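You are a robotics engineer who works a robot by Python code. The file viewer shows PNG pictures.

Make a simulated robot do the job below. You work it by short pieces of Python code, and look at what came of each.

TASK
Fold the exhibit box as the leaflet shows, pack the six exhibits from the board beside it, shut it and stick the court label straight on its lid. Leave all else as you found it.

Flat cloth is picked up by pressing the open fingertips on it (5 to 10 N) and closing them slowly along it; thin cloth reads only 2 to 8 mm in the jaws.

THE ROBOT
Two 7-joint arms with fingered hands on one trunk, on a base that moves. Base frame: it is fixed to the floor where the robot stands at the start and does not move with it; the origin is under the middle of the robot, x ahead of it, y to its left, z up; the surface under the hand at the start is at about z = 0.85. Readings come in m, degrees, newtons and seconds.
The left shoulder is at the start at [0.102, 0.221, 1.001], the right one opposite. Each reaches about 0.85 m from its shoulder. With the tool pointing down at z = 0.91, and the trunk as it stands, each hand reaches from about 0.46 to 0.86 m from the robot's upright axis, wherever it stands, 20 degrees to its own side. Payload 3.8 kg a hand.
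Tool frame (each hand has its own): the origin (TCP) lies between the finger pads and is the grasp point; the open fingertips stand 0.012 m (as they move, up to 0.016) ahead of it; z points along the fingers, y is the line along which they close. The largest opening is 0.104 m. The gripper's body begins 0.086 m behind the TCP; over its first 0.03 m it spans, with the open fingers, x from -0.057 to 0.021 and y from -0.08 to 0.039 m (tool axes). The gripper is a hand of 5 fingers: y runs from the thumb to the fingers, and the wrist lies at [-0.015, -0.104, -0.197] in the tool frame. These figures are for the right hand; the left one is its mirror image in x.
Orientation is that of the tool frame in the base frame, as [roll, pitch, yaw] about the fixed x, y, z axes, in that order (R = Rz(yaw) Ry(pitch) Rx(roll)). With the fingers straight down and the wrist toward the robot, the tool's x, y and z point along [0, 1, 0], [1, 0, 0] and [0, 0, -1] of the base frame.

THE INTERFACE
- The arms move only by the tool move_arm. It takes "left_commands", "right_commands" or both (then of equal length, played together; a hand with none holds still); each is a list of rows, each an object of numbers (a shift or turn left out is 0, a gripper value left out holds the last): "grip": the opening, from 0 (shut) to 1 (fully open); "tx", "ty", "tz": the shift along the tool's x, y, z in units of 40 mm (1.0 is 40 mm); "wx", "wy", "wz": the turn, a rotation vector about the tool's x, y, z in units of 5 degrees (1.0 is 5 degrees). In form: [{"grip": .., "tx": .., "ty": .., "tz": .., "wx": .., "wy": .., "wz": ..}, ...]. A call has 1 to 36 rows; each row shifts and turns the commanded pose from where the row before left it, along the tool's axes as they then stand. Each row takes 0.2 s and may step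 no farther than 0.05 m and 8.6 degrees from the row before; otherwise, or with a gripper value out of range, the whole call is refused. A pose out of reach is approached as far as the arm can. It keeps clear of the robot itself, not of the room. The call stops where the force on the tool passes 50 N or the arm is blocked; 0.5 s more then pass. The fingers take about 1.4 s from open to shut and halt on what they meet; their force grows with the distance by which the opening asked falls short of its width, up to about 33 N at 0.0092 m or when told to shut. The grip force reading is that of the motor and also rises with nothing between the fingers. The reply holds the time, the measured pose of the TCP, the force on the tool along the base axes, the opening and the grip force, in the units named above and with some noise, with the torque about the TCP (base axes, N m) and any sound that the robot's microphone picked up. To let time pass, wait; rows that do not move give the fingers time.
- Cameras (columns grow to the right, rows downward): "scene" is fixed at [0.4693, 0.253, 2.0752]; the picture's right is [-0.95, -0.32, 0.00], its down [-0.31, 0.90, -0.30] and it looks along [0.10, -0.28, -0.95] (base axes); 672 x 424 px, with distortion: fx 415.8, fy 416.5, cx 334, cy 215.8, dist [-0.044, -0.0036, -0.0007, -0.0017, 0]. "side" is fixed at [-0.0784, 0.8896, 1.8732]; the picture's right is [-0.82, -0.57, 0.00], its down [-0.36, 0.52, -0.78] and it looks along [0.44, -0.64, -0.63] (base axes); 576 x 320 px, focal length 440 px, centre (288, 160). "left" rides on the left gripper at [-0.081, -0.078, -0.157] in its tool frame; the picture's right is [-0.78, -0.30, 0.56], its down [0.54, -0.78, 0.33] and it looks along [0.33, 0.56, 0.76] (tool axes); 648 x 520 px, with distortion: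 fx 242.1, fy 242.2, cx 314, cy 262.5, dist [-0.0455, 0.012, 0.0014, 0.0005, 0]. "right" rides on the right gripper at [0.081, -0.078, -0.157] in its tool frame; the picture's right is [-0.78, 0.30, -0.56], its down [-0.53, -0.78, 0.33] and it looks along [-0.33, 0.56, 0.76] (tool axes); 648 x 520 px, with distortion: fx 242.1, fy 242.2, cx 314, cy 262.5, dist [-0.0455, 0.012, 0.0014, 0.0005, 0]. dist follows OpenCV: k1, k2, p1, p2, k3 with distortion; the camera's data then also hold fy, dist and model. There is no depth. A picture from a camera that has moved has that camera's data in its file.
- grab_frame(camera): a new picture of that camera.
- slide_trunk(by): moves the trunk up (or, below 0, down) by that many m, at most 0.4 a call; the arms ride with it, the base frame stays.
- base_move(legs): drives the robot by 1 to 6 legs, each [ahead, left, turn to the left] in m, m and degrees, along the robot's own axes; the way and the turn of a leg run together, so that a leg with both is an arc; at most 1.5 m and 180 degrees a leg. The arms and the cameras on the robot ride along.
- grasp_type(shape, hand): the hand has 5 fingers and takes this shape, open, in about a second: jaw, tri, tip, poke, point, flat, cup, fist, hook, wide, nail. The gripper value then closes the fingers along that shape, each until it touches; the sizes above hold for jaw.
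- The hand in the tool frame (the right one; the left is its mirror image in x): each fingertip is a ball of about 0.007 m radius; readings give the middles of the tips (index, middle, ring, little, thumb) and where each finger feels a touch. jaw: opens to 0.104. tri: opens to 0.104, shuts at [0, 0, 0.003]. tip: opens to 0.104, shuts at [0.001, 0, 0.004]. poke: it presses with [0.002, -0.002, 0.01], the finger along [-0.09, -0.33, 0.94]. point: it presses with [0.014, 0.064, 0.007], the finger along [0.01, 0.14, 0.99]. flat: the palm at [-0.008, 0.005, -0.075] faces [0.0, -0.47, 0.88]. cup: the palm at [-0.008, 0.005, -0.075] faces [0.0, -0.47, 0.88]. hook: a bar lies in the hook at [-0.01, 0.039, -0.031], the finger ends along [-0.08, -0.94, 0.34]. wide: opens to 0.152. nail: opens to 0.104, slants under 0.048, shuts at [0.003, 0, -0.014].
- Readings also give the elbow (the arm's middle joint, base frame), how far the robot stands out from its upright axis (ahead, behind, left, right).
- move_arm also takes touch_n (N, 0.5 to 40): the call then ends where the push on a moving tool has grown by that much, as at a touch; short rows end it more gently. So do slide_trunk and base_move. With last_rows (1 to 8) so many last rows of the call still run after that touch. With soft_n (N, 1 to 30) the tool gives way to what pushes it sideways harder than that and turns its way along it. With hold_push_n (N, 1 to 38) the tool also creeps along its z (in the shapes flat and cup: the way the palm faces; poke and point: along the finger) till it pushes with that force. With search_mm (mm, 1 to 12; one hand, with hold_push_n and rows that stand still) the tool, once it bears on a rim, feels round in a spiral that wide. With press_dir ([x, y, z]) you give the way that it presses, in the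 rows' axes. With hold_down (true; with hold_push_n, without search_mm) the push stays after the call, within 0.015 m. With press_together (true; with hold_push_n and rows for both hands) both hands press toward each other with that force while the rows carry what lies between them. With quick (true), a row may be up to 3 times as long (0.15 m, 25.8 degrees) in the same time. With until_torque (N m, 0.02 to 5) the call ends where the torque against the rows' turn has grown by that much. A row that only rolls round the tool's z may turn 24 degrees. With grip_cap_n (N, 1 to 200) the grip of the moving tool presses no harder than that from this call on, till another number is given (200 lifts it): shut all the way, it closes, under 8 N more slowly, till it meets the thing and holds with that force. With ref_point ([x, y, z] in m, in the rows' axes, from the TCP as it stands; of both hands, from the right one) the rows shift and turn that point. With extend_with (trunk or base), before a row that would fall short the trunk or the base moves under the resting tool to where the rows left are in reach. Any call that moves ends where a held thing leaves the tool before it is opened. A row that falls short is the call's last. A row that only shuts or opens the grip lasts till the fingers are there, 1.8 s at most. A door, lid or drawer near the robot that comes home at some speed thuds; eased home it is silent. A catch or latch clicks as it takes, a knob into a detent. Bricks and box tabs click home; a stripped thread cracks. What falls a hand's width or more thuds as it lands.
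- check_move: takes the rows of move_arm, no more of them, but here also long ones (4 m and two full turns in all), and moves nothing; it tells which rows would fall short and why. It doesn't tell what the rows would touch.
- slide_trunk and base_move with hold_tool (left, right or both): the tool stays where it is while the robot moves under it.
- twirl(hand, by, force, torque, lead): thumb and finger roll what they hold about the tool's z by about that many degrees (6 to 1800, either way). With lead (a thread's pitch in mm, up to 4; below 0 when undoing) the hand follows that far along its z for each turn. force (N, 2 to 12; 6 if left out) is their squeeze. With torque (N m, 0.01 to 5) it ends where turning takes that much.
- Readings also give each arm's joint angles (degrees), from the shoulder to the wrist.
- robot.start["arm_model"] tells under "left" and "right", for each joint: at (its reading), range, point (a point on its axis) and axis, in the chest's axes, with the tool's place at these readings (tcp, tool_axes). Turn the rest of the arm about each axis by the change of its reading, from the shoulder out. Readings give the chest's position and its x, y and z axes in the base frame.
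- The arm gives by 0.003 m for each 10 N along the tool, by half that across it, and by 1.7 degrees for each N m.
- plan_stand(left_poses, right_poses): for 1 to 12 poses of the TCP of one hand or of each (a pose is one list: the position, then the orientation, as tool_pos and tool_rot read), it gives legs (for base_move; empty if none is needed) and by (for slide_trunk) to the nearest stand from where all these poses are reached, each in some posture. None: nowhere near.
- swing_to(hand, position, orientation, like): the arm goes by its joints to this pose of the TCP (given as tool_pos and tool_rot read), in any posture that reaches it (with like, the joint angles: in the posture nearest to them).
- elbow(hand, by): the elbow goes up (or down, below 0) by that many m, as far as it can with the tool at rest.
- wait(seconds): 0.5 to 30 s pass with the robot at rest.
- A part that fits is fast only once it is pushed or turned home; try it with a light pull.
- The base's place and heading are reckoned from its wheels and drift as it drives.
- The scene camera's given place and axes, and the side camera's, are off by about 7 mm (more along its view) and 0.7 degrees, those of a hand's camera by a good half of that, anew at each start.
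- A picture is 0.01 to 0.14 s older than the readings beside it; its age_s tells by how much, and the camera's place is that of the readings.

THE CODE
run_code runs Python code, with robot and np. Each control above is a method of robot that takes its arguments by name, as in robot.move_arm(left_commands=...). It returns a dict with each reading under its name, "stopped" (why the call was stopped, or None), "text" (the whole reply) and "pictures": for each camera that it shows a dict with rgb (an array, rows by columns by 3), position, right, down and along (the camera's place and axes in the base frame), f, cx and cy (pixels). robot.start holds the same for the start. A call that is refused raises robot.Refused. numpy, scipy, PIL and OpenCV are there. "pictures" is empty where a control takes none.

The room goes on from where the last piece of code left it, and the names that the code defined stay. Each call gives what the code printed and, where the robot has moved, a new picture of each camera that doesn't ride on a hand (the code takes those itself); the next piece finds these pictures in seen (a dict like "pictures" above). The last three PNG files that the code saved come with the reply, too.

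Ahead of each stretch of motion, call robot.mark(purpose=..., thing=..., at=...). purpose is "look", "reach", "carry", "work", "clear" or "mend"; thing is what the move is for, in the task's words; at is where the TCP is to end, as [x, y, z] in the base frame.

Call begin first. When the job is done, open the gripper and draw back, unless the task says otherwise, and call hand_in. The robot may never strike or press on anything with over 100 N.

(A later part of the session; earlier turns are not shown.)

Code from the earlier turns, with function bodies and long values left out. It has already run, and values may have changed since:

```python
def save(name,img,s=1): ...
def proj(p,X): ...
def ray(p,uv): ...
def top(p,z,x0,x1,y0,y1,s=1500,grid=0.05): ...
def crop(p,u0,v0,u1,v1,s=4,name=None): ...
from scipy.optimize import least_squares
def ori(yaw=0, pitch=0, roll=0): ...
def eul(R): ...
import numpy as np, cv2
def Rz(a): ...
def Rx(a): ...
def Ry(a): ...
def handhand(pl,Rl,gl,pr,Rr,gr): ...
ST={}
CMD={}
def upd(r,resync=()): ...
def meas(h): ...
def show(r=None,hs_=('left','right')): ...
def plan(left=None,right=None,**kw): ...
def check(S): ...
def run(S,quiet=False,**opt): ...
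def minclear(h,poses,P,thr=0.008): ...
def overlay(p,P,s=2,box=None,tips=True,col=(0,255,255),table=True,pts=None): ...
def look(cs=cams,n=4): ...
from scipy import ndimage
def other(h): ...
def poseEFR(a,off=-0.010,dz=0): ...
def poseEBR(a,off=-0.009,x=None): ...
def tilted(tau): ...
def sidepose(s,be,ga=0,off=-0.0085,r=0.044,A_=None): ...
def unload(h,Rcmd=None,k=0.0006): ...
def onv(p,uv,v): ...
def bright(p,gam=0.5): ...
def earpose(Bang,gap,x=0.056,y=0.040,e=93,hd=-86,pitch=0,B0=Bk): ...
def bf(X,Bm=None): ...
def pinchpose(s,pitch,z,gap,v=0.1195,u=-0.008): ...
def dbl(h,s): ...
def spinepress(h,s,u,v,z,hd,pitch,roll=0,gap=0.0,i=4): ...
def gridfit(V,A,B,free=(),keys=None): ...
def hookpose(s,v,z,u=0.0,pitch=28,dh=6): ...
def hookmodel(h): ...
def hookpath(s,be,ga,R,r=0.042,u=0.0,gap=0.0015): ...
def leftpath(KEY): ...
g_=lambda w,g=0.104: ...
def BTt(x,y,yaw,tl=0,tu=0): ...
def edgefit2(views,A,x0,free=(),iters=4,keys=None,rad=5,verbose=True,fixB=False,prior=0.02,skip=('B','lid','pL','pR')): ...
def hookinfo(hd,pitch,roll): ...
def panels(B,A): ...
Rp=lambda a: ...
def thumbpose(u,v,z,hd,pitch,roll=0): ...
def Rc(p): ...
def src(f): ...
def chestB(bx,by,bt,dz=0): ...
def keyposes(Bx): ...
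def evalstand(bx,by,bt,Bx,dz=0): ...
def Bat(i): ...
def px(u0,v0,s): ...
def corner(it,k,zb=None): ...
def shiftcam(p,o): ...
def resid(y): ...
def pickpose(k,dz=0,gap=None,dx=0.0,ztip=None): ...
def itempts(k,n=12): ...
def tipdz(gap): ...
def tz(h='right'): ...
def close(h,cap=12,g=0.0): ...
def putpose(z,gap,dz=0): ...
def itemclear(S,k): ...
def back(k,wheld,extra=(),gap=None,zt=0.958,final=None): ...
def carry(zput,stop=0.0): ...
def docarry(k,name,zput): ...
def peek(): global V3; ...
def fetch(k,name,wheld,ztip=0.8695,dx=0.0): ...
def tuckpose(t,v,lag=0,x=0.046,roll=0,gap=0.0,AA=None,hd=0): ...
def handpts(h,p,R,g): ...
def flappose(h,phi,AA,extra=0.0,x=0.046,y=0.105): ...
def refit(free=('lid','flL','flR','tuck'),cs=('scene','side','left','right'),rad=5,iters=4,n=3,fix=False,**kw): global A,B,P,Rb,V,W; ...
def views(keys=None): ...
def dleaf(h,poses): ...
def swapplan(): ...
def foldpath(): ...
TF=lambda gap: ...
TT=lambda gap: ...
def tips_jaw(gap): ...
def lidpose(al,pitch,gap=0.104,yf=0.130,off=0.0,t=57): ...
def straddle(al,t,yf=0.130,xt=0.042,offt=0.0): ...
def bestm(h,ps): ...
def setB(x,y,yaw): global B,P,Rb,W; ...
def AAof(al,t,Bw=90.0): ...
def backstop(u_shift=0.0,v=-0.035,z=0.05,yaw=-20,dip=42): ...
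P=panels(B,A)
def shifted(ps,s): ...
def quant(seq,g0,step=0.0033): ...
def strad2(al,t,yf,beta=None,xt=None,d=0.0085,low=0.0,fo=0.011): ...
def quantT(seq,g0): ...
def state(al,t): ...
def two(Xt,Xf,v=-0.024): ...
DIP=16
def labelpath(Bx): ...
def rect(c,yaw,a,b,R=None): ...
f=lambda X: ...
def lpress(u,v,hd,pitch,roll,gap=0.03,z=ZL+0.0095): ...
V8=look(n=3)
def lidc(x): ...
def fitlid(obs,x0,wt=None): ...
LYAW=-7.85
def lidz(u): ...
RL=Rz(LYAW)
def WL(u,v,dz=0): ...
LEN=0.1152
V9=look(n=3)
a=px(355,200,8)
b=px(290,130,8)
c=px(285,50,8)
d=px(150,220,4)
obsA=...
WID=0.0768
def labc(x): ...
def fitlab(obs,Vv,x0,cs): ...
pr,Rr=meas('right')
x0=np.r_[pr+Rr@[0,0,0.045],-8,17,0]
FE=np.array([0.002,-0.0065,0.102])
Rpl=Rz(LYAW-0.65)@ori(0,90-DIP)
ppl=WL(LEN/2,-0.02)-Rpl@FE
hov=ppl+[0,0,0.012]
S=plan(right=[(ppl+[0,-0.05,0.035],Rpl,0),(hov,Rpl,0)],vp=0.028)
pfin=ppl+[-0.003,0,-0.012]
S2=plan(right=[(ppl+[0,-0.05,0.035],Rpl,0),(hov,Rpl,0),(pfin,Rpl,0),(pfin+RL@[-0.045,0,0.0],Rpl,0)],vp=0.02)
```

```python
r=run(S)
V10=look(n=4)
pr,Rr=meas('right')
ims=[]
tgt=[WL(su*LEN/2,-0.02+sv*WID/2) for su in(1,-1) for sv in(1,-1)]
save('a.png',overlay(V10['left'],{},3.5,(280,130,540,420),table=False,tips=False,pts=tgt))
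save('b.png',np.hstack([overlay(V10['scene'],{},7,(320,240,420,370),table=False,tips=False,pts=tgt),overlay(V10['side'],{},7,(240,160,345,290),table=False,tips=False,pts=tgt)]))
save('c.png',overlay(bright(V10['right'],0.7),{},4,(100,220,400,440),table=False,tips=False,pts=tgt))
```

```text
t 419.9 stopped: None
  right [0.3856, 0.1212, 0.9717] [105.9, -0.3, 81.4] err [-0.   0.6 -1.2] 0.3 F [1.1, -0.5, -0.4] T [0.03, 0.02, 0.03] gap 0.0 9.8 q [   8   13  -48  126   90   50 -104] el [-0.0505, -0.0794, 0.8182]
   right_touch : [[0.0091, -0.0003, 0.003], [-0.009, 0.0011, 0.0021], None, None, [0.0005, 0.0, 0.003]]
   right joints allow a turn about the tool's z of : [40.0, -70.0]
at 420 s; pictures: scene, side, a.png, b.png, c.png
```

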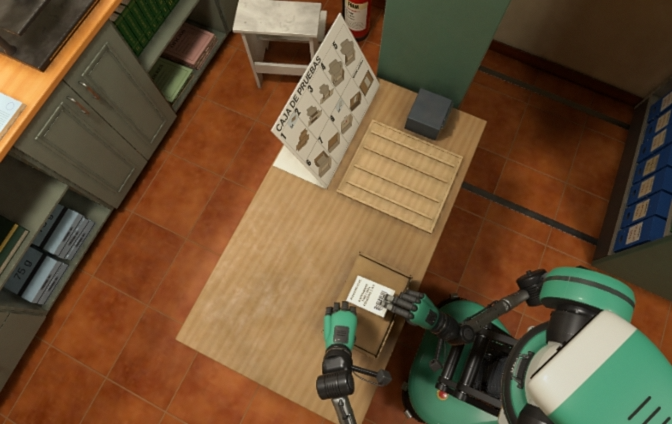

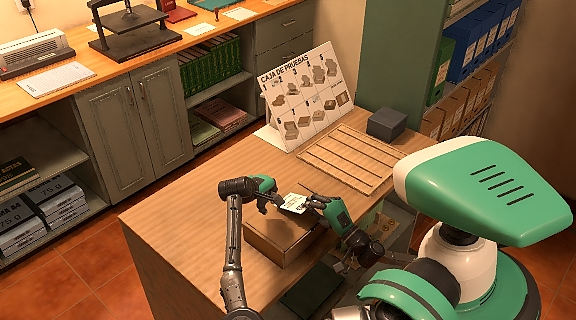

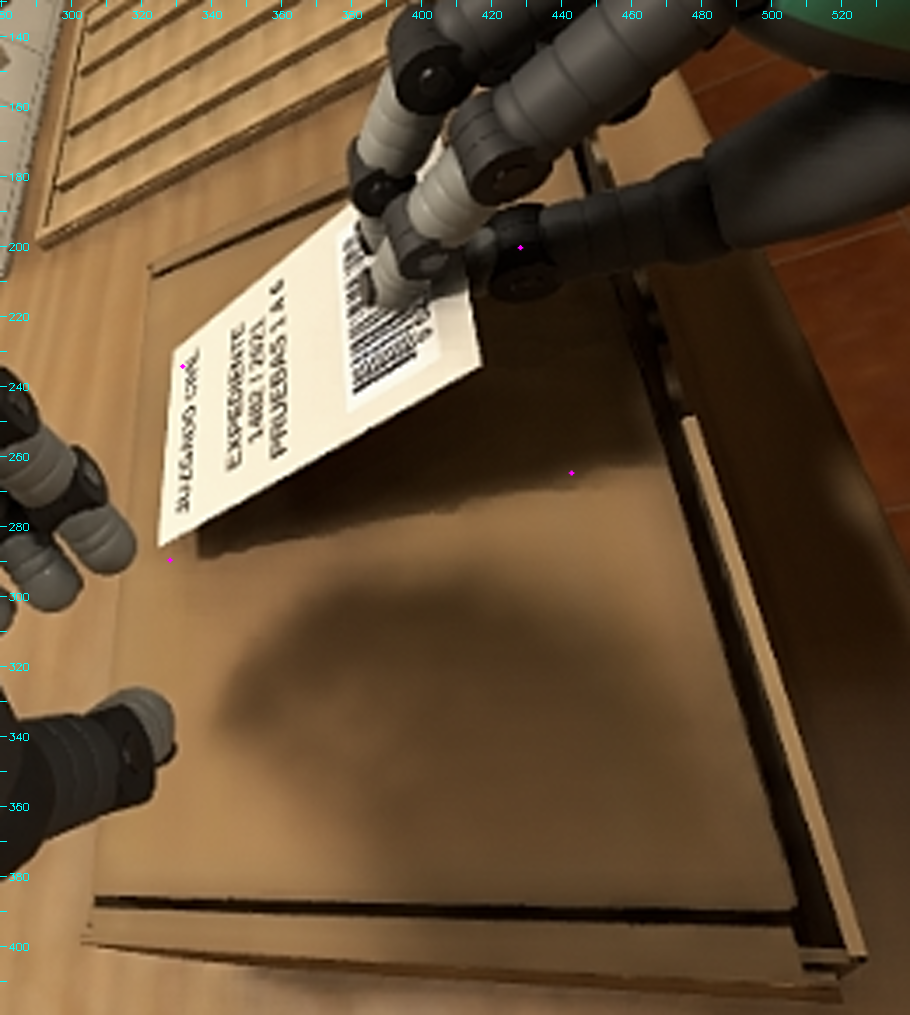

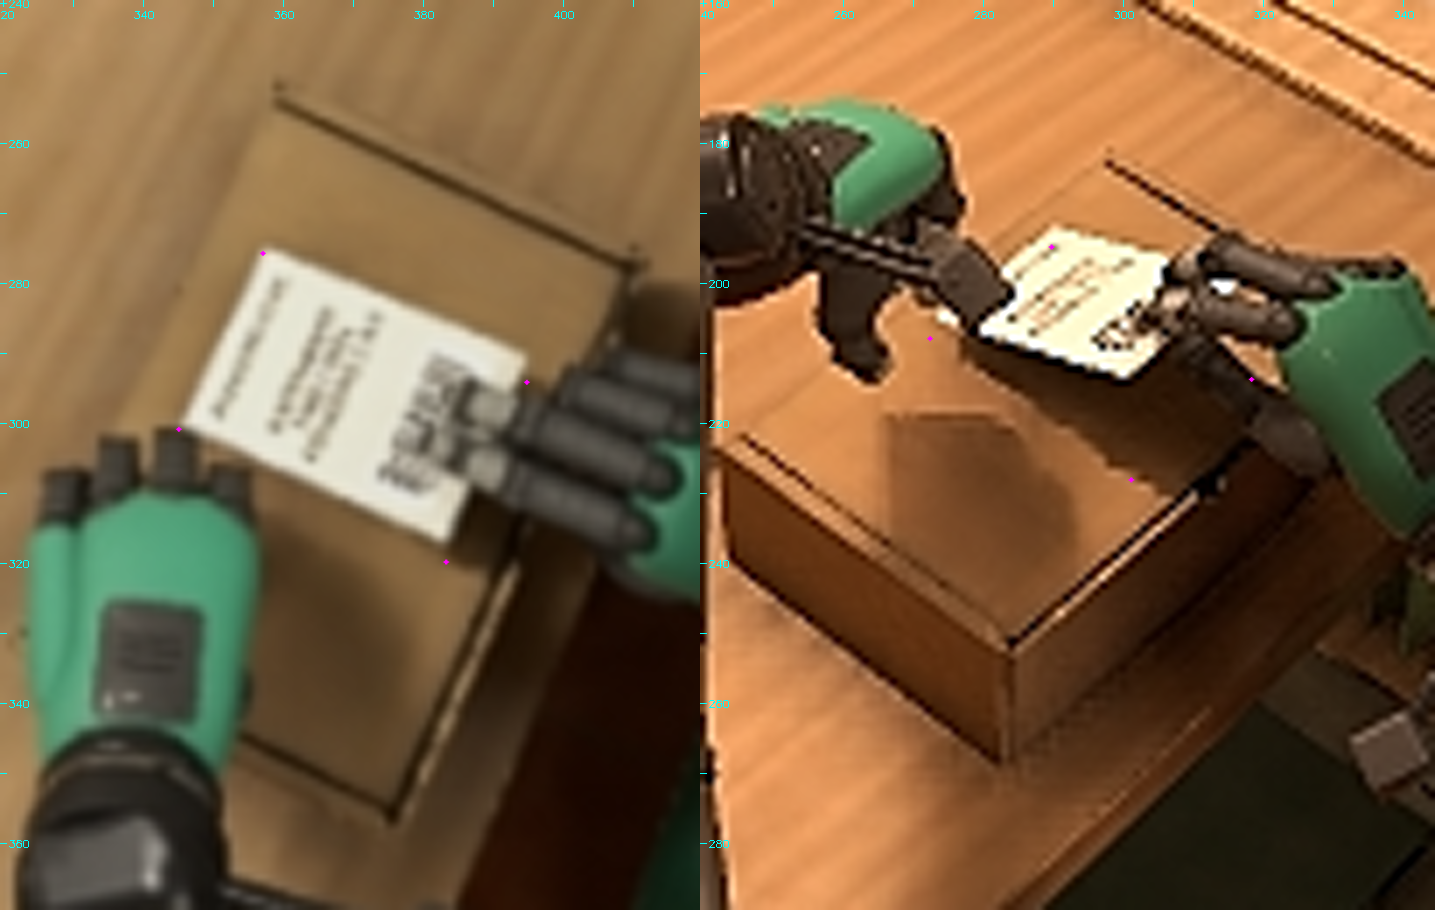

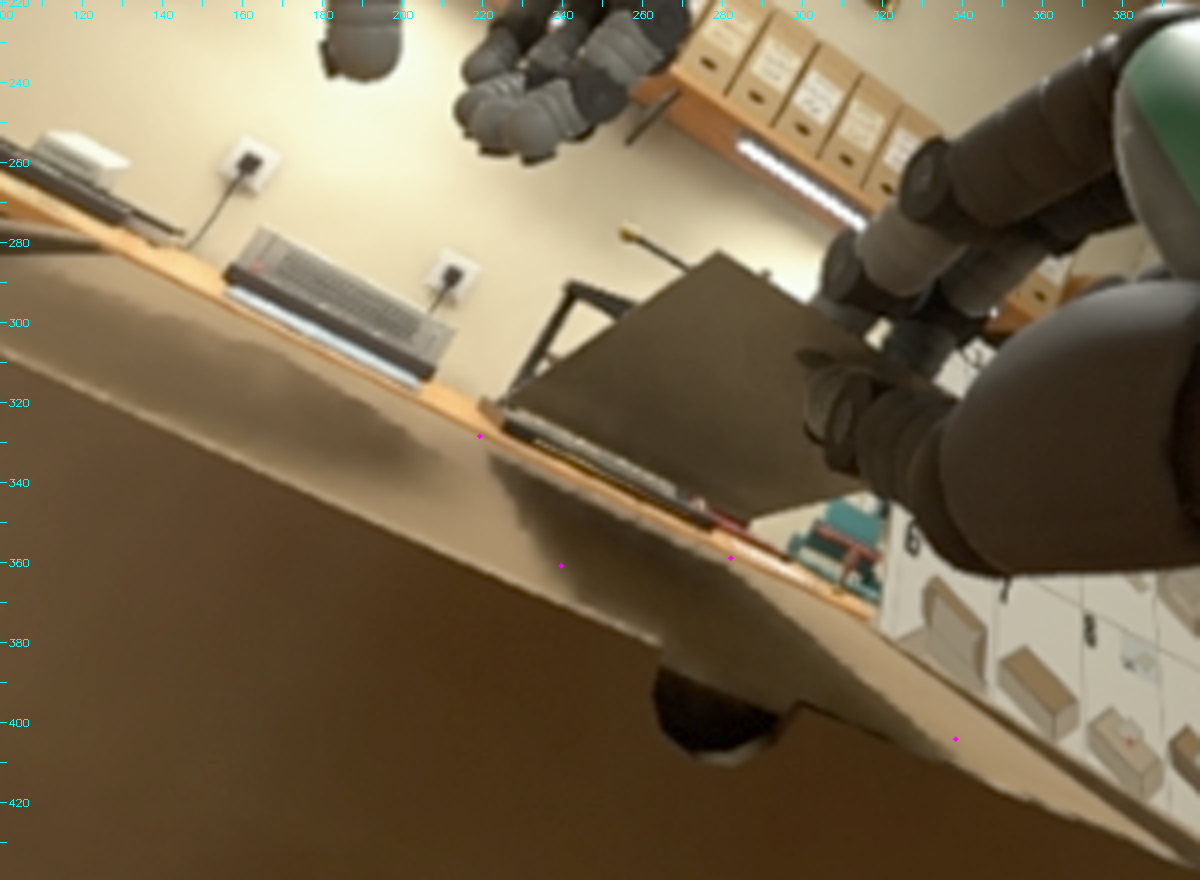

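```python
a=px(320,240,7); b=px(240,160,7); c=px(280,130,3.5); d=px(100,220,4)
obsB={'BR':[('scene',a(263,246)),('side',b(1055-700,225)),('left',c(175,349)),('right',d(748,520))],
'BL':[('scene',a(180,424)),('side',b(936-700,317)),('left',c(158,546)),('right',d(505,404))],
'FL':[('scene',a(446,544)),('side',b(1130-700,380)),('left',c(483,366)),('right',d(719,251))],
'FR':[('scene',a(528,355))]}
x0=np.r_[pr+Rr@[0,0,0.045],-8,19,0]
for cs in (('scene','side','left','right'),('scene','side'),('scene',),('left',),('left','right')):
    x,e=fitlab(obsB,V10,x0,cs); C,_=labc(x); print(cs,np.round(x,4),'far',np.round((C['BR']+C['BL'])/2,4),np.abs(e).max())
def edgepts(p,a_,b_,sign,n=30,rad=3,t0=0.08,t1=0.92):
    g=cv2.GaussianBlur(p['rgb'].astype(np.float32),(0,0),0.5).mean(2)
    X=a_+(b_-a_)*np.linspace(t0,t1,n)[:,None]; uv=proj(p,X); t=uv[-1]-uv[0]; t/=np.linalg.norm(t); nn=np.array([-t[1],t[0]])
    o=np.arange(-rad,rad+.01,0.1); q=uv[:,None]+o[None,:,None]*nn
    sm=lambda dd:ndimage.map_coordinates(g,[(q+dd*nn)[...,1],(q+dd*nn)[...,0]],order=3,mode='nearest')
    gr=sign*(sm(.5)-sm(-.5)); k=gr.argmax(1); ok=(gr.max(1)>4)&(k>0)&(k<len(o)-1)
    return q[np.arange(n),k][ok],gr.max(1)[ok]
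def edgeyaw(p,a_,b_,cen,z=None,**kw):
    # bright inside (toward cen); returns heading of the edge on the level plane through its ends
    uv=proj(p,np.array([a_,b_,cen])); t=uv[1]-uv[0]; nn=np.array([-t[1],t[0]]); s=np.sign((uv[2]-uv[0])@nn)
    q,g=edgepts(p,a_,b_,s,**kw)
    e=(b_-a_)/np.linalg.norm(b_-a_); side_=np.cross(e,[0,0,1.]); nrm=np.cross(side_,e); nrm/=np.linalg.norm(nrm)
    Xs=[]
    for u_ in q:
        dd=ray(p,u_); Xs.append(p['position']+dd*((a_-p['position'])@nrm)/(dd@nrm))
    Xs=np.array(Xs); s_=(Xs-a_)@e; o_=(Xs-a_)@(side_/np.linalg.norm(side_))
    k=np.polyfit(s_,o_,1); ok=np.abs(o_-np.polyval(k,s_))<max(2*np.std(o_-np.polyval(k,s_)),1e-4); k=np.polyfit(s_[ok],o_[ok],1)
    return round(np.degrees(np.arctan2(e[1],e[0]))-np.degrees(k[0]),2), round(1000*np.polyval(k,s_.mean()),1), int(ok.sum()), round(1000*np.std((o_-np.polyval(k,s_))[ok]),2)
x,e=fitlab(obsB,V10,x0,('scene','side','left','right')); C,_=labc(x)
Lc=lidc([0.426,0.1378,-7.77,0.9267,0.9231,0.1526]); cenL=np.mean(list(Lc.values()),0)
for cn in('left','scene'):
    p=V10[cn]; print(cn)
    print(' lab left',edgeyaw(p,C['FL'],C['BL'],x[:3],t1=0.8),' lab right',edgeyaw(p,C['FR'],C['BR'],x[:3],t0=0.3),' lab far',edgeyaw(p,C['BR'],C['BL'],x[:3]))
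    p=V8[cn]
    print(' lid left',edgeyaw(p,Lc['FL'],Lc['BL'],cenL,t1=0.9 if cn=='left' else 0.4),' lid right',edgeyaw(p,Lc['FR'],Lc['BR'],cenL),' lid front',edgeyaw(p,Lc['FR'],Lc['FL'],cenL))
```

```text
('scene', 'side', 'left', 'right') [ 0.4261  0.1159  0.9565 -8.1901 20.2674 -0.8205] far [0.4796 0.1082 0.9365] 1.4
('scene', 'side') [ 0.4269  0.1141  0.9576 -7.4197 19.1945 -0.3677] far [0.4808 0.1071 0.9387] 0.6
('scene',) [ 0.4275  0.1144  0.9552 -7.5626 18.8063 -1.156 ] far [0.4815 0.1072 0.9366] 0.0
('left',) [ 0.4256  0.1162  0.9556 -8.5844 20.3897  0.0077] far [0.479  0.1082 0.9355] 0.0
('left', 'right') [ 0.4257  0.1163  0.9564 -8.2869 20.289  -0.6729] far [0.4792 0.1085 0.9365] 1.1
left
 lab left (np.float64(-7.91), np.float64(-0.8), 29, np.float64(0.07))  lab right (np.float64(-7.84), np.float64(-2.9), 29, np.float64(0.09))  lab far (np.float64(81.16), np.float64(-1.0), 30, np.float64(0.22))
 lid left (np.float64(-7.71), np.float64(-0.5), 27, np.float64(0.1))  lid right (np.float64(-8.07), np.float64(0.0), 29, np.float64(0.16))  lid front (np.float64(82.38), np.float64(-0.2), 28, np.float64(0.06))
scene
 lab left (np.float64(-7.78), np.float64(1.5), 29, np.float64(0.22))  lab right (np.float64(-7.77), np.float64(1.1), 29, np.float64(0.18))  lab far (np.float64(82.25), np.float64(1.1), 30, np.float64(0.24))
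 lid left (np.float64(-7.72), np.float64(3.4), 30, np.float64(0.17))  lid right (np.float64(-7.37), np.float64(4.7), 29, np.float64(0.18))  lid front (np.float64(86.79), np.float64(-1.7), 24, np.float64(2.54))
at 420 s; pictures: none, as the robot has not moved
```

```python
p0=CMD['right'][0].copy()
pa=p0+RL@[0.0015,0,-0.0095]; pb_=pa+RL@[-0.003,0,-0.0105]
def lp(u,v,dz,hd=-60,pitch=-4,roll=0,gap=0.012,tip='index'):
    R=RL@ori(hd,pitch,roll)
    t={'index':[-0.0065,0.0075+gap/2,0.0035],'mid':[0.0026,0.0075+gap/2,0.004],'tcp':[0.001,0,0.0035]}[tip]
    return (WL(u,v,dz+0.0095)-R@np.array(t),R,gap)
UI=LEN/2-0.019
Lh=lp(UI,-0.024,0.019*np.tan(np.radians(14))+0.007)
Lm=lp(UI,-0.012,0.035,hd=-62,pitch=0,gap=0.012)
S=plan(left=[Lm,Lh],right=[(pa,Rpl,0),(pb_,Rpl,0)],vp=0.014)
check(S)
print(min(handhand(*l,*r_) for l,r_ in zip(S['left'],S['right'])))
print(handhand(*lp(UI,-0.024,0),pb_,Rpl,0.012))
print(minclear('right',[(pb_,Rpl,0.0)],P,0.02),minclear('right',[(pb_,Rpl,0.01)],P,0.02))
for l,r_ in zip(S['left'],S['right']): print(np.round(l[0],4),round(l[2],4),np.round(r_[0],4))
```

```text
check 9 rows: every row is in reach
left fingertips at the last pose, as now bent (base frame): [[0.465, 0.102, 0.945], [0.48, 0.109, 0.945], [0.496, 0.114, 0.948], [0.511, 0.117, 0.96], [0.456, 0.141, 0.949]]
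right fingertips at the last pose, as now bent (base frame): [[0.391, 0.128, 0.956], [0.387, 0.11, 0.957], [0.318, 0.105, 0.966], [0.31, 0.094, 0.966], [0.385, 0.12, 0.947]]
(51.5, 'thumb', 'index_tip')
(48.0, 'thumb', 'index_tip')
[(10.1, 0, 'F', 'thumb'), (14.2, 0, 'lid', 'thumb_tip'), (15.2, 0, 'lid', 'thumb'), (15.3, 0, 'tuck', 'thumb')] [(8.1, 0, 'F', 'thumb'), (9.4, 0, 'lid', 'thumb_tip'), (10.5, 0, 'lid', 'thumb'), (12.0, 0, 'tuck', 'thumb')]
[0.465  0.1948 0.996 ] 0.0241 [0.386  0.1205 0.9718]
[0.465  0.1817 0.9947] 0.0221 [0.3866 0.1204 0.9694]
[0.465  0.1678 0.9916] 0.0197 [0.387  0.1204 0.9667]
[0.465  0.1556 0.9872] 0.0174 [0.3871 0.1204 0.9641]
[0.4649 0.1449 0.9819] 0.015 [0.387  0.1204 0.9614]
[0.4649 0.1359 0.9758] 0.0126 [0.3865 0.1205 0.9587]
[0.4644 0.1286 0.9676] 0.012 [0.3856 0.1206 0.9561]
[0.4633 0.1236 0.9571] 0.012 [0.3847 0.1207 0.9539]
[0.4628 0.1217 0.9517] 0.012 [0.3841 0.1208 0.9529]
at 420 s; pictures: scene, side
```

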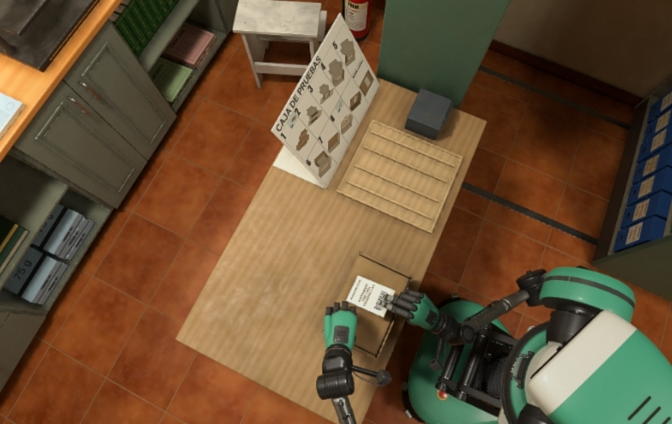

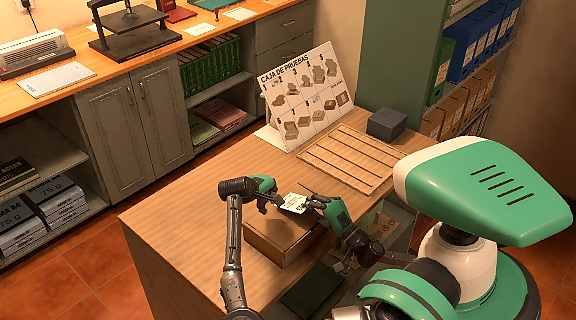

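```python
pb_=pa+RL@[-0.0036,0,-0.0135]
Lh=lp(UI,-0.024,0.019*np.tan(np.radians(12.5))+0.006,pitch=-10)
Lm=lp(UI,-0.012,0.035,hd=-62,pitch=-4,gap=0.012)
S=plan(left=[Lm,Lh],right=[(pa,Rpl,0),(pb_,Rpl,0)],vp=0.013)
S['left']=quant(S['left'],CMD['left'][2])
print([round(l[2],4) for l in S['left']])
check(S)
robot.mark(purpose='carry',thing='court label',at=[float(x) for x in pb_])
r=run(S)
V11=look(n=3)
save('a.png',overlay(V11['left'],{},3,(220,130,540,440),table=False,tips=False,pts=tgt))
save('b.png',np.hstack([overlay(V11['scene'],{},6,(320,240,420,370),table=False,tips=False,pts=tgt),overlay(V11['side'],{},6,(240,160,345,290),table=False,tips=False,pts=tgt)]))
save('c.png',overlay(bright(V11['right'],0.7),{},4,(130,220,400,420),table=False,tips=False,pts=tgt))
```

```text
[np.float64(0.025), np.float64(0.025), np.float64(0.0203), np.float64(0.0203), np.float64(0.0161), np.float64(0.0161), np.float64(0.012), np.float64(0.012), np.float64(0.012), np.float64(0.012)]
check 10 rows: every row is in reach
left fingertips at the last pose, as now bent (base frame): [[0.465, 0.102, 0.942], [0.48, 0.109, 0.943], [0.496, 0.114, 0.946], [0.511, 0.115, 0.958], [0.456, 0.14, 0.95]]
right fingertips at the last pose, as now bent (base frame): [[0.39, 0.128, 0.953], [0.387, 0.11, 0.954], [0.317, 0.105, 0.963], [0.309, 0.094, 0.963], [0.384, 0.12, 0.944]]
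t 422.3 stopped: None
  left [0.4646, 0.1226, 0.9507] [-169.7, -0.1, 22.5] err [ 1.6  1.4 -0.9] 0.5 F [0.2, 0.1, -0.4] T [0.0, 0.01, 0.03] gap 0.0128 0.1 q [ 97  24 -76  83  86 -76  -3] el [0.2856, 0.4643, 1.0948]
  right [0.3847, 0.1189, 0.9496] [105.9, -0.3, 81.3] err [ 1.1 -2.  -0.3] 0.4 F [-0.2, -1.0, -0.6] T [0.0, -0.02, -0.01] gap 0.0 9.7 q [  7  15 -49 124  86  51 -99] el [-0.0583, -0.0902, 0.8199]
   right_touch : [[0.0096, -0.0003, 0.0037], [-0.009, 0.0007, 0.0023], None, None, [0.0006, 0.0003, 0.0022]]
   left joints allow a turn about the tool's z of : [60.0, -150.0]
   right joints allow a turn about the tool's z of : [50.0, -80.0]
at 422 s; pictures: scene, side, a.png, b.png, c.png
```

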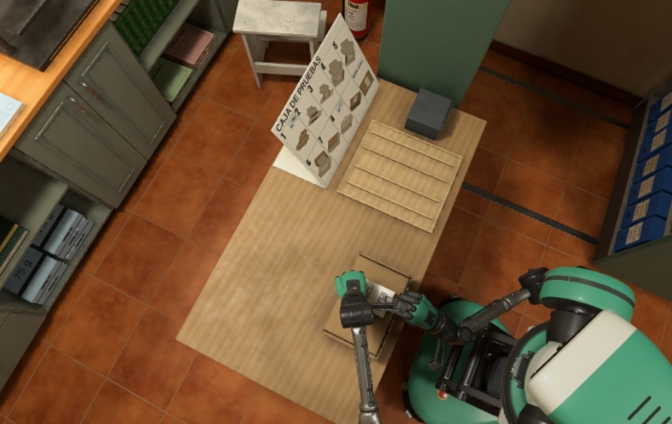

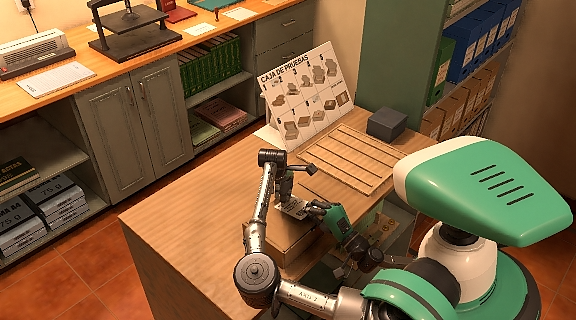

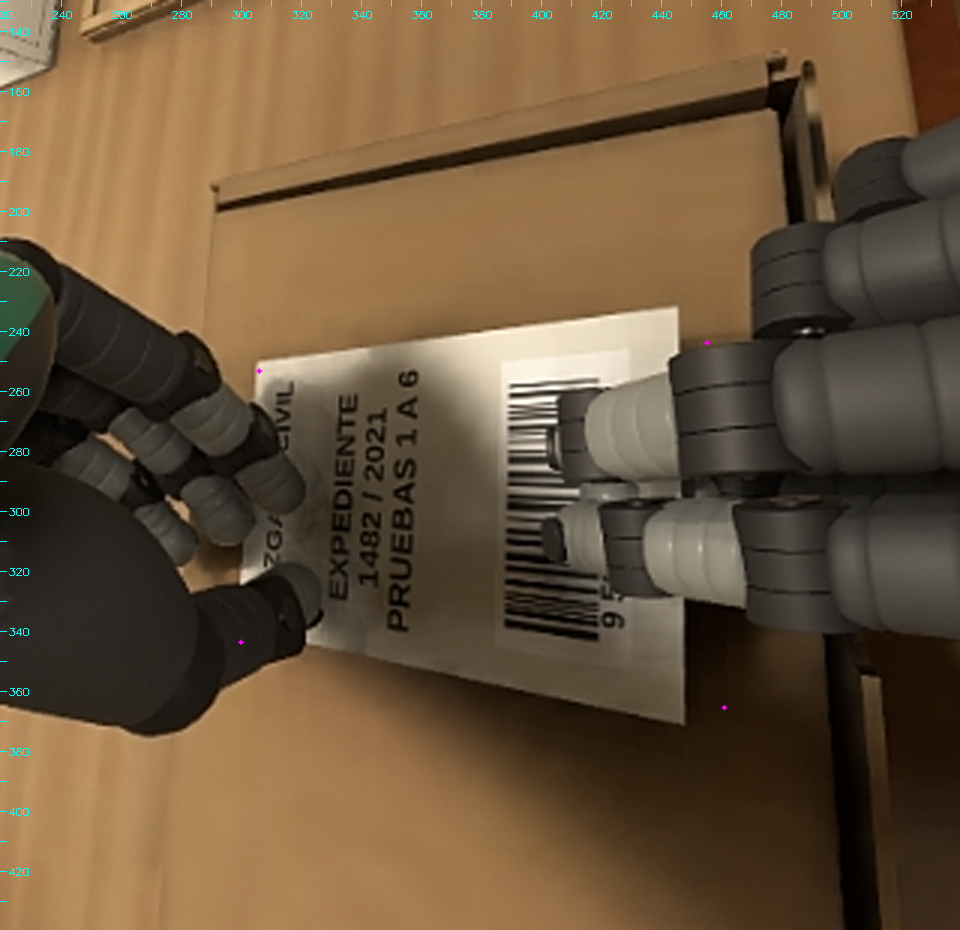

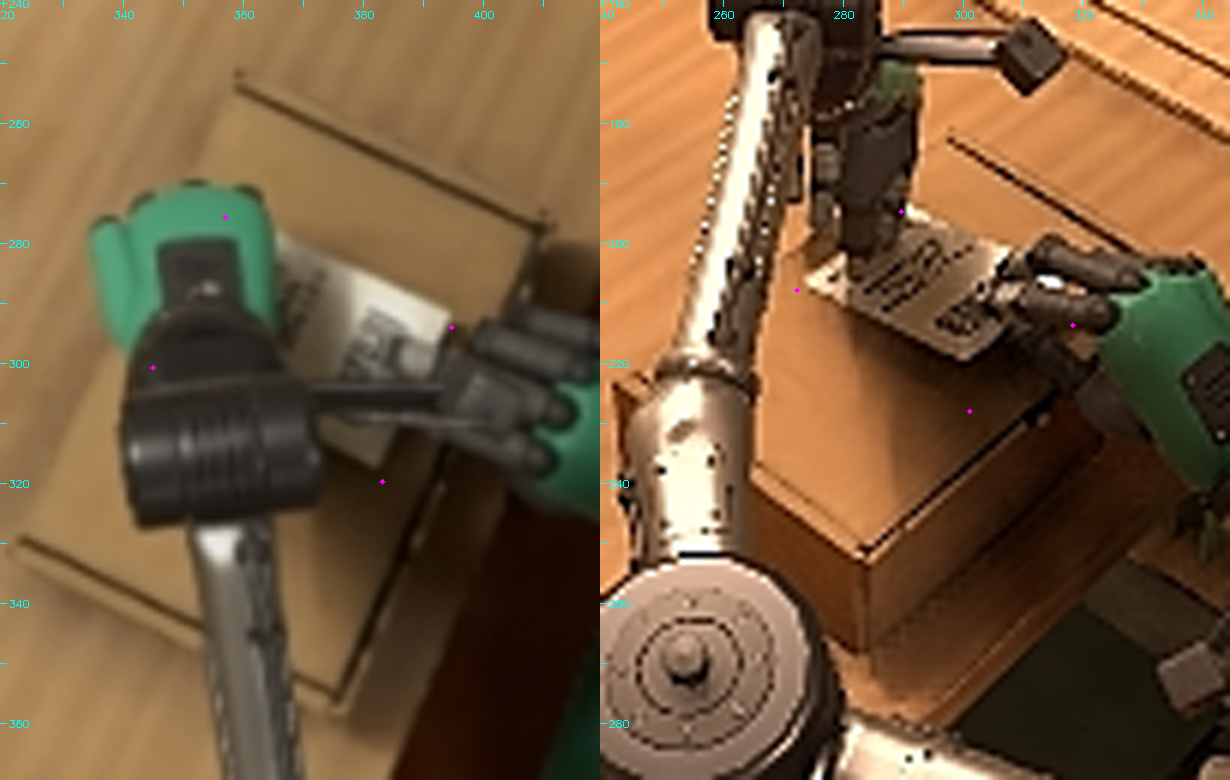

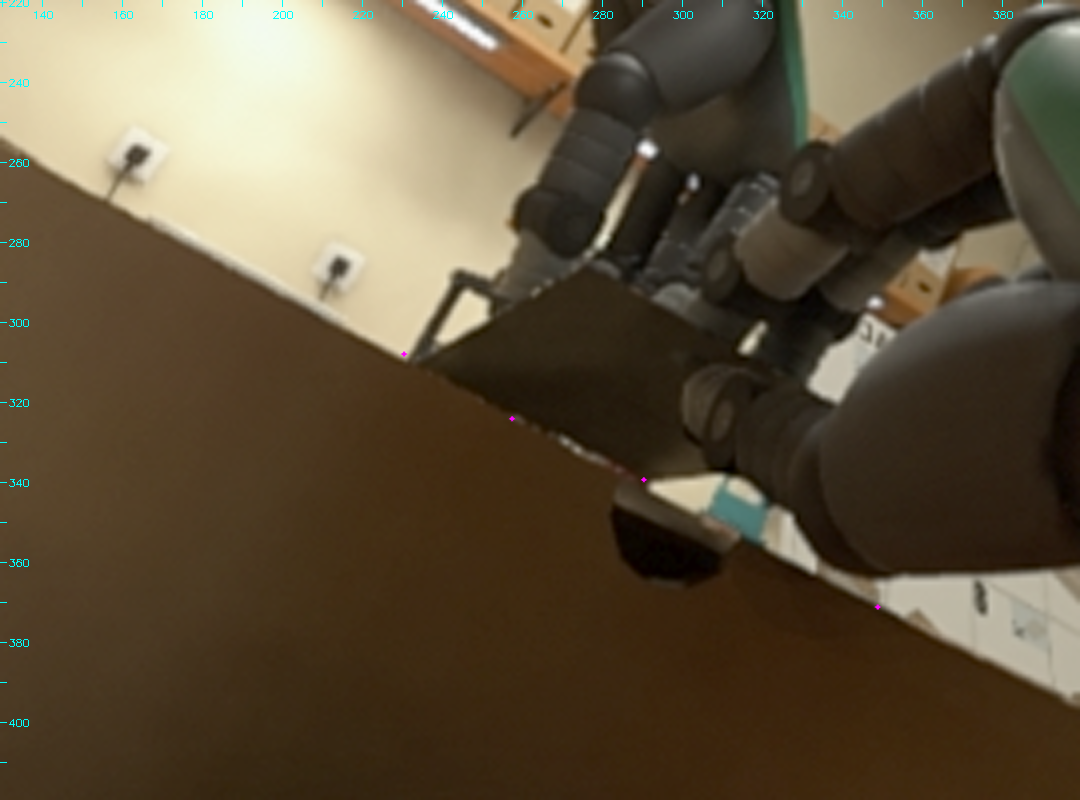

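```python
c=px(220,130,3)
p=V11['left']
def fit_edges(p,segs,x0,model,fix,iters=3):
    # segs: (cornerA,cornerB,t0,t1); model(x)->(corners, centre)
    x=np.array(x0,float)
    for it in range(iters):
        C,cen=model(x); obs=[]
        for ka,kb,t0,t1 in segs:
            uv=proj(p,np.array([C[ka],C[kb],cen])); t=uv[1]-uv[0]; nn=np.array([-t[1],t[0]]); s=np.sign((uv[2]-uv[0])@nn)
            q,g=edgepts(p,C[ka],C[kb],s,t0=t0,t1=t1,rad=[7,3,2,2][it]); obs.append((ka,kb,np.array([ray(p,u_) for u_ in q])))
        xp=x.copy()
        def f(y):
            C=model(y)[0]; out=[]
            for ka,kb,D in obs:
                n=np.cross(C[ka]-p['position'],C[kb]-p['position']); n/=np.linalg.norm(n); out.append(D@n*242)
            return np.concatenate(out+[(y-np.array(x0))*np.array(fix)])
        s=least_squares(f,x,loss='soft_l1',f_scale=0.3,x_scale=np.where(np.abs(x0)>2,0.5,0.001)); x=s.x
    return x,np.median(np.abs(s.fun)).round(2),[len(o[2]) for o in obs]
mlab=lambda x:(labc(x)[0],np.array(x[:3]))
def mlid(x):
    C=lidc(x); return C,np.mean(list(C.values()),0)
obsC={'BR':[('left',c(257,361))],'FR':[('left',c(678,306))],'FL':[('left',c(686,725))]}
x,e=fitlab(obsC,V11,[0.426,0.114,0.94,-8,13,0],('left',)); print(np.round(x,4))
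segs=[('FR','BR',0.05,0.95),('FL','BL',0.05,0.7),('FR','FL',0.03,0.1),('FR','FL',0.78,0.97),('BR','BL',0.03,0.15)]
for fx in ([0,0,0,0,0,0],[0,0,0,0,0,100]):
    x0=x.copy(); x0[5]=0
    xl,e,n=fit_edges(p,segs,x0,mlab,fx); C,_=labc(xl); print('label',np.round(xl,4),e,n,'far',np.round((C['BR']+C['BL'])/2,4))
p2=V11['left']
Lc=lidc([0.426,0.1378,-7.77,0.9267,0.9231,0.1526])
print(' lid right',edgeyaw(p2,Lc['FR'],Lc['BR'],cenL,rad=5),' lid front',edgeyaw(p2,Lc['FR'],Lc['FL'],cenL,t0=0.6,t1=0.85,rad=5),edgeyaw(p2,Lc['FR'],Lc['FL'],cenL,t0=0.02,t1=0.15,rad=5))
print(' lab left',edgeyaw(p2,C['FL'],C['BL'],xl[:3],t1=0.7),' lab right',edgeyaw(p2,C['FR'],C['BR'],xl[:3]))
print(np.round(tgt,4))
save('a.png',top(p2,0.925,0.33,0.52,0.0,0.24,s=4000,grid=0.02))
```

```text
[ 0.4281  0.1138  0.9369 -9.6342 13.65   -2.9056]
label [ 0.4283  0.1139  0.9372 -9.4303 13.4631 -1.7303] 0.01 [30, 30, 30, 30, 30] far [0.4835 0.1047 0.9237]
label [ 0.4283  0.1137  0.9376 -9.1093 13.1382 -0.0001] 0.09 [30, 30, 30, 30, 30] far [0.4837 0.1048 0.9245]
 lid right (np.float64(-7.51), np.float64(3.3), 27, np.float64(0.08))  lid front (np.float64(82.64), np.float64(1.7), 29, np.float64(0.09)) (np.float64(82.31), np.float64(2.5), 22, np.float64(0.09))
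 lab left (np.float64(-9.55), np.float64(0.0), 28, np.float64(0.07))  lab right (np.float64(-9.29), np.float64(0.0), 29, np.float64(0.07))
[[0.4864 0.1464 0.9265]
 [0.4759 0.0703 0.9265]
 [0.3723 0.1621 0.9239]
 [0.3618 0.086  0.9239]]
at 422 s; pictures: a.png
```

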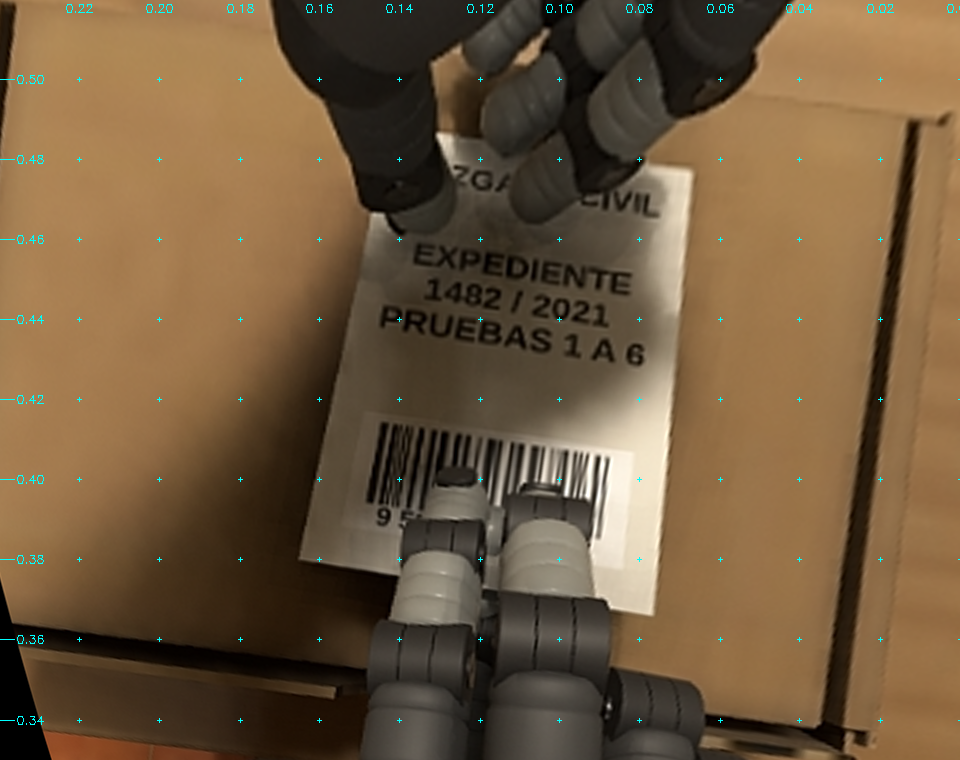

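```python
Rpl2=Rz(1.8)@Rpl
pc=CMD['right'][0]+RL@[-0.001,-0.0005,0]
Lh2=(CMD['left'][0]+[-0.001,0,-0.002],CMD['left'][1],CMD['left'][2])
S=plan(left=[Lh2],right=[(pc,Rpl2,0)],n=3)
print(len(S['left']))
r=run(S)
V12=look(['left'],n=3); p=V12['left']
xl,e,n=fit_edges(p,segs,xl,mlab,[0,0,0,0,0,0]); C,_=labc(xl); print('label',np.round(xl,4),e,n,'far',np.round((C['BR']+C['BL'])/2,4))
print(' lid right',edgeyaw(p,Lc['FR'],Lc['BR'],cenL,rad=5),' lid front',edgeyaw(p,Lc['FR'],Lc['FL'],cenL,t0=0.6,t1=0.85,rad=5),edgeyaw(p,Lc['FR'],Lc['FL'],cenL,t0=0.02,t1=0.15,rad=5))
print(' lab left',edgeyaw(p,C['FL'],C['BL'],xl[:3],t1=0.7),' lab right',edgeyaw(p,C['FR'],C['BR'],xl[:3]))
save('a.png',top(p,0.925,0.33,0.52,0.0,0.24,s=4000,grid=0.02))
```

```text
3
t 423.3 stopped: None
  left [0.4612, 0.1229, 0.9473] [-169.8, -0.1, 22.5] err [-0.8  1.7 -2.3] 0.4 F [-1.0, -0.9, -0.3] T [0.02, 0.0, -0.01] gap 0.0129 0.1 q [ 97  25 -76  83  86 -75  -3] el [0.2834, 0.4654, 1.0937]
  right [0.3833, 0.1202, 0.9499] [105.9, -0.3, 83.2] err [ 0.8 -0.3  0. ] 0.3 F [-0.3, -0.5, -0.6] T [-0.01, -0.03, -0.01] gap 0.0 9.9 q [  7  17 -48 125  87  49 -98] el [-0.0618, -0.0951, 0.8186]
   right_touch : [[0.0085, -0.0002, 0.0035], [-0.0091, 0.0009, 0.0031], None, None, [0.0, -0.0001, 0.002]]
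   left joints allow a turn about the tool's z of : [70.0, -150.0]
   right joints allow a turn about the tool's z of : [50.0, -70.0]
label [ 0.4259  0.1163  0.9368 -7.8134 13.8033 -2.0845] 0.07 [29, 30, 30, 30, 27] far [0.4813 0.1087 0.923 ]
 lid right (np.float64(-7.73), np.float64(2.2), 28, np.float64(0.08))  lid front (np.float64(82.48), np.float64(1.1), 28, np.float64(0.07)) (np.float64(83.08), np.float64(1.6), 23, np.float64(0.26))
 lab left (np.float64(-7.8), np.float64(-0.0), 28, np.float64(0.06))  lab right (np.float64(-7.87), np.float64(0.0), 27, np.float64(0.08))
at 423 s; pictures: scene, side, a.png
```

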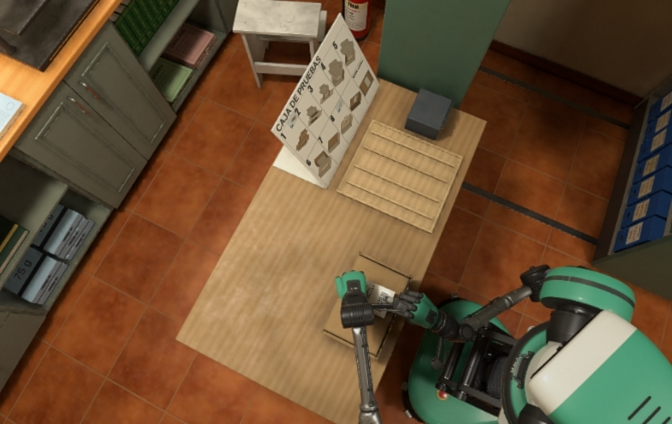

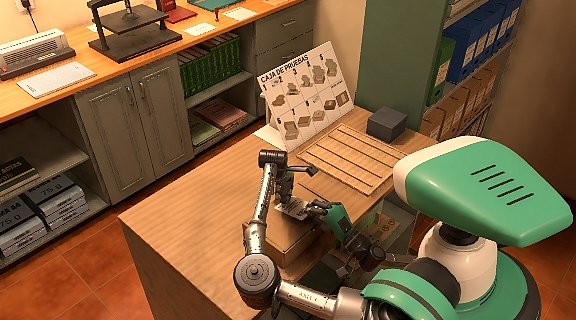

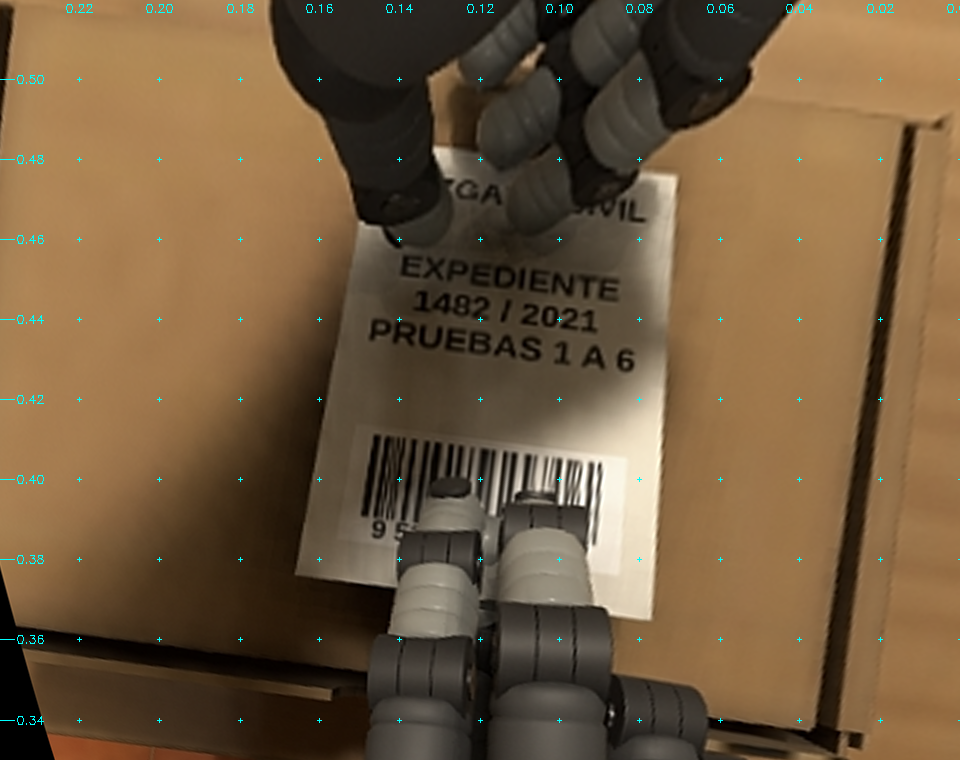

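```python
pl,Rl=meas('left')
robot.mark(purpose='work',thing='court label (pin it on the lid)',at=[float(x) for x in pl-[0,0,0.004]])
pd=(Rl.T@np.array([0,0,-1.])).tolist()
r=robot.move_arm(left_commands=[{} for _ in range(6)],hold_push_n=3,press_dir=pd,hold_down=True)
ST.clear(); upd(r,('left',)); show(r); CMD['left'][2]=0.012
print(r['text'][:600])
print(tz('left'))
V12=look(['left','right'],n=3); p=V12['left']
xl,e,n=fit_edges(p,segs,xl,mlab,[0,0,0,0,0,0]); C,_=labc(xl); print('label',np.round(xl,4),e,n,'far',np.round((C['BR']+C['BL'])/2,4))
print(' lid right',edgeyaw(p,Lc['FR'],Lc['BR'],cenL,rad=5),' lid front',edgeyaw(p,Lc['FR'],Lc['FL'],cenL,t0=0.6,t1=0.85,rad=5))
print(' lab left',edgeyaw(p,C['FL'],C['BL'],xl[:3],t1=0.7),' lab right',edgeyaw(p,C['FR'],C['BR'],xl[:3]))
save('a.png',top(p,0.925,0.33,0.52,0.0,0.24,s=4000,grid=0.02))
save('b.png',crop(bright(V12['right'],0.5),200,240,380,400,5))
```

```text
t 424.6 stopped: None
  left [0.463, 0.1218, 0.9447] [-169.9, -0.1, 22.3] err [0. 0. 0.] 0.0 F [0.9, -1.0, 3.8] T [-0.06, 0.02, 0.0] gap 0.0128 0.1 q [ 96  25 -76  83  86 -75  -3] el [0.2857, 0.4657, 1.0925]
  right [0.3833, 0.1203, 0.9499] [105.9, -0.3, 83.1] err [ 0.8 -0.2  0. ] 0.4 F [-0.7, 0.3, -0.2] T [0.0, -0.06, -0.03] gap 0.0 10.0 q [  7  17 -48 125  87  49 -98] el [-0.0618, -0.0951, 0.8186]
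   left_mean force : [0.37, -0.35, 1.62]
   left_still pressing with : 3
   left_touch : [[-0.01, 0.0128, 0.0126], None, None, None, None]
   right_mean force : [-0.24, -0.05, -0.16]
   right_touch : [[0.0094, 0.0002, 0.004], [-0.0079, 0.0001, 0.0024], None, None, [0.0, -0.0007, 0.0023]]
   left joints allow a turn about the tool's z of : [70.0, -150.0]
time_s: 424.6
left_tool_pos: [0.463, 0.1218, 0.9447]
left_tool_rot: [-169.9, -0.1, 22.3]
left_force: [0.9, -1.0, 3.8]
left_mean force: [0.37, -0.35, 1.62]
left_still pressing with: 3
left_ft_torque: [-0.06, 0.02, 0.0]
left_finger_gap: 0.0128
left_gripper_force: 0.1
left_shape: jaw
left_fingertips: [[-0.0062, 0.0117, 0.0045], [0.0117, 0.0127, 0.0039], [0.0268, 0.0139, 0.0002], [0.0412, 0.0161, -0.0116], [0.0001, -0.0138, 0.0035]]
left_touch: [[-0.01, 0.0128, 0.0126], -, -, -, -]
left_joint angles: [96.4, 24.6, -75.6, 83.3, 85.8, -75.0, -3.3]
left_elbow: [0.2857, 0.4657, 1.0925]
right_tool_pos: 
[[0.4577, 0.1084, 0.93], None, None, None, None]
label [ 0.4264  0.1175  0.9364 -7.3839 13.4613 -1.0451] 0.07 [28, 30, 30, 30, 21] far [0.482  0.1103 0.923 ]
 lid right (np.float64(-7.75), np.float64(1.9), 29, np.float64(0.09))  lid front (np.float64(82.54), np.float64(1.1), 28, np.float64(0.1))
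 lab left (np.float64(-7.4), np.float64(0.0), 30, np.float64(0.09))  lab right (np.float64(-7.39), np.float64(0.0), 27, np.float64(0.1))
at 425 s; pictures: scene, side, a.png, b.png
```

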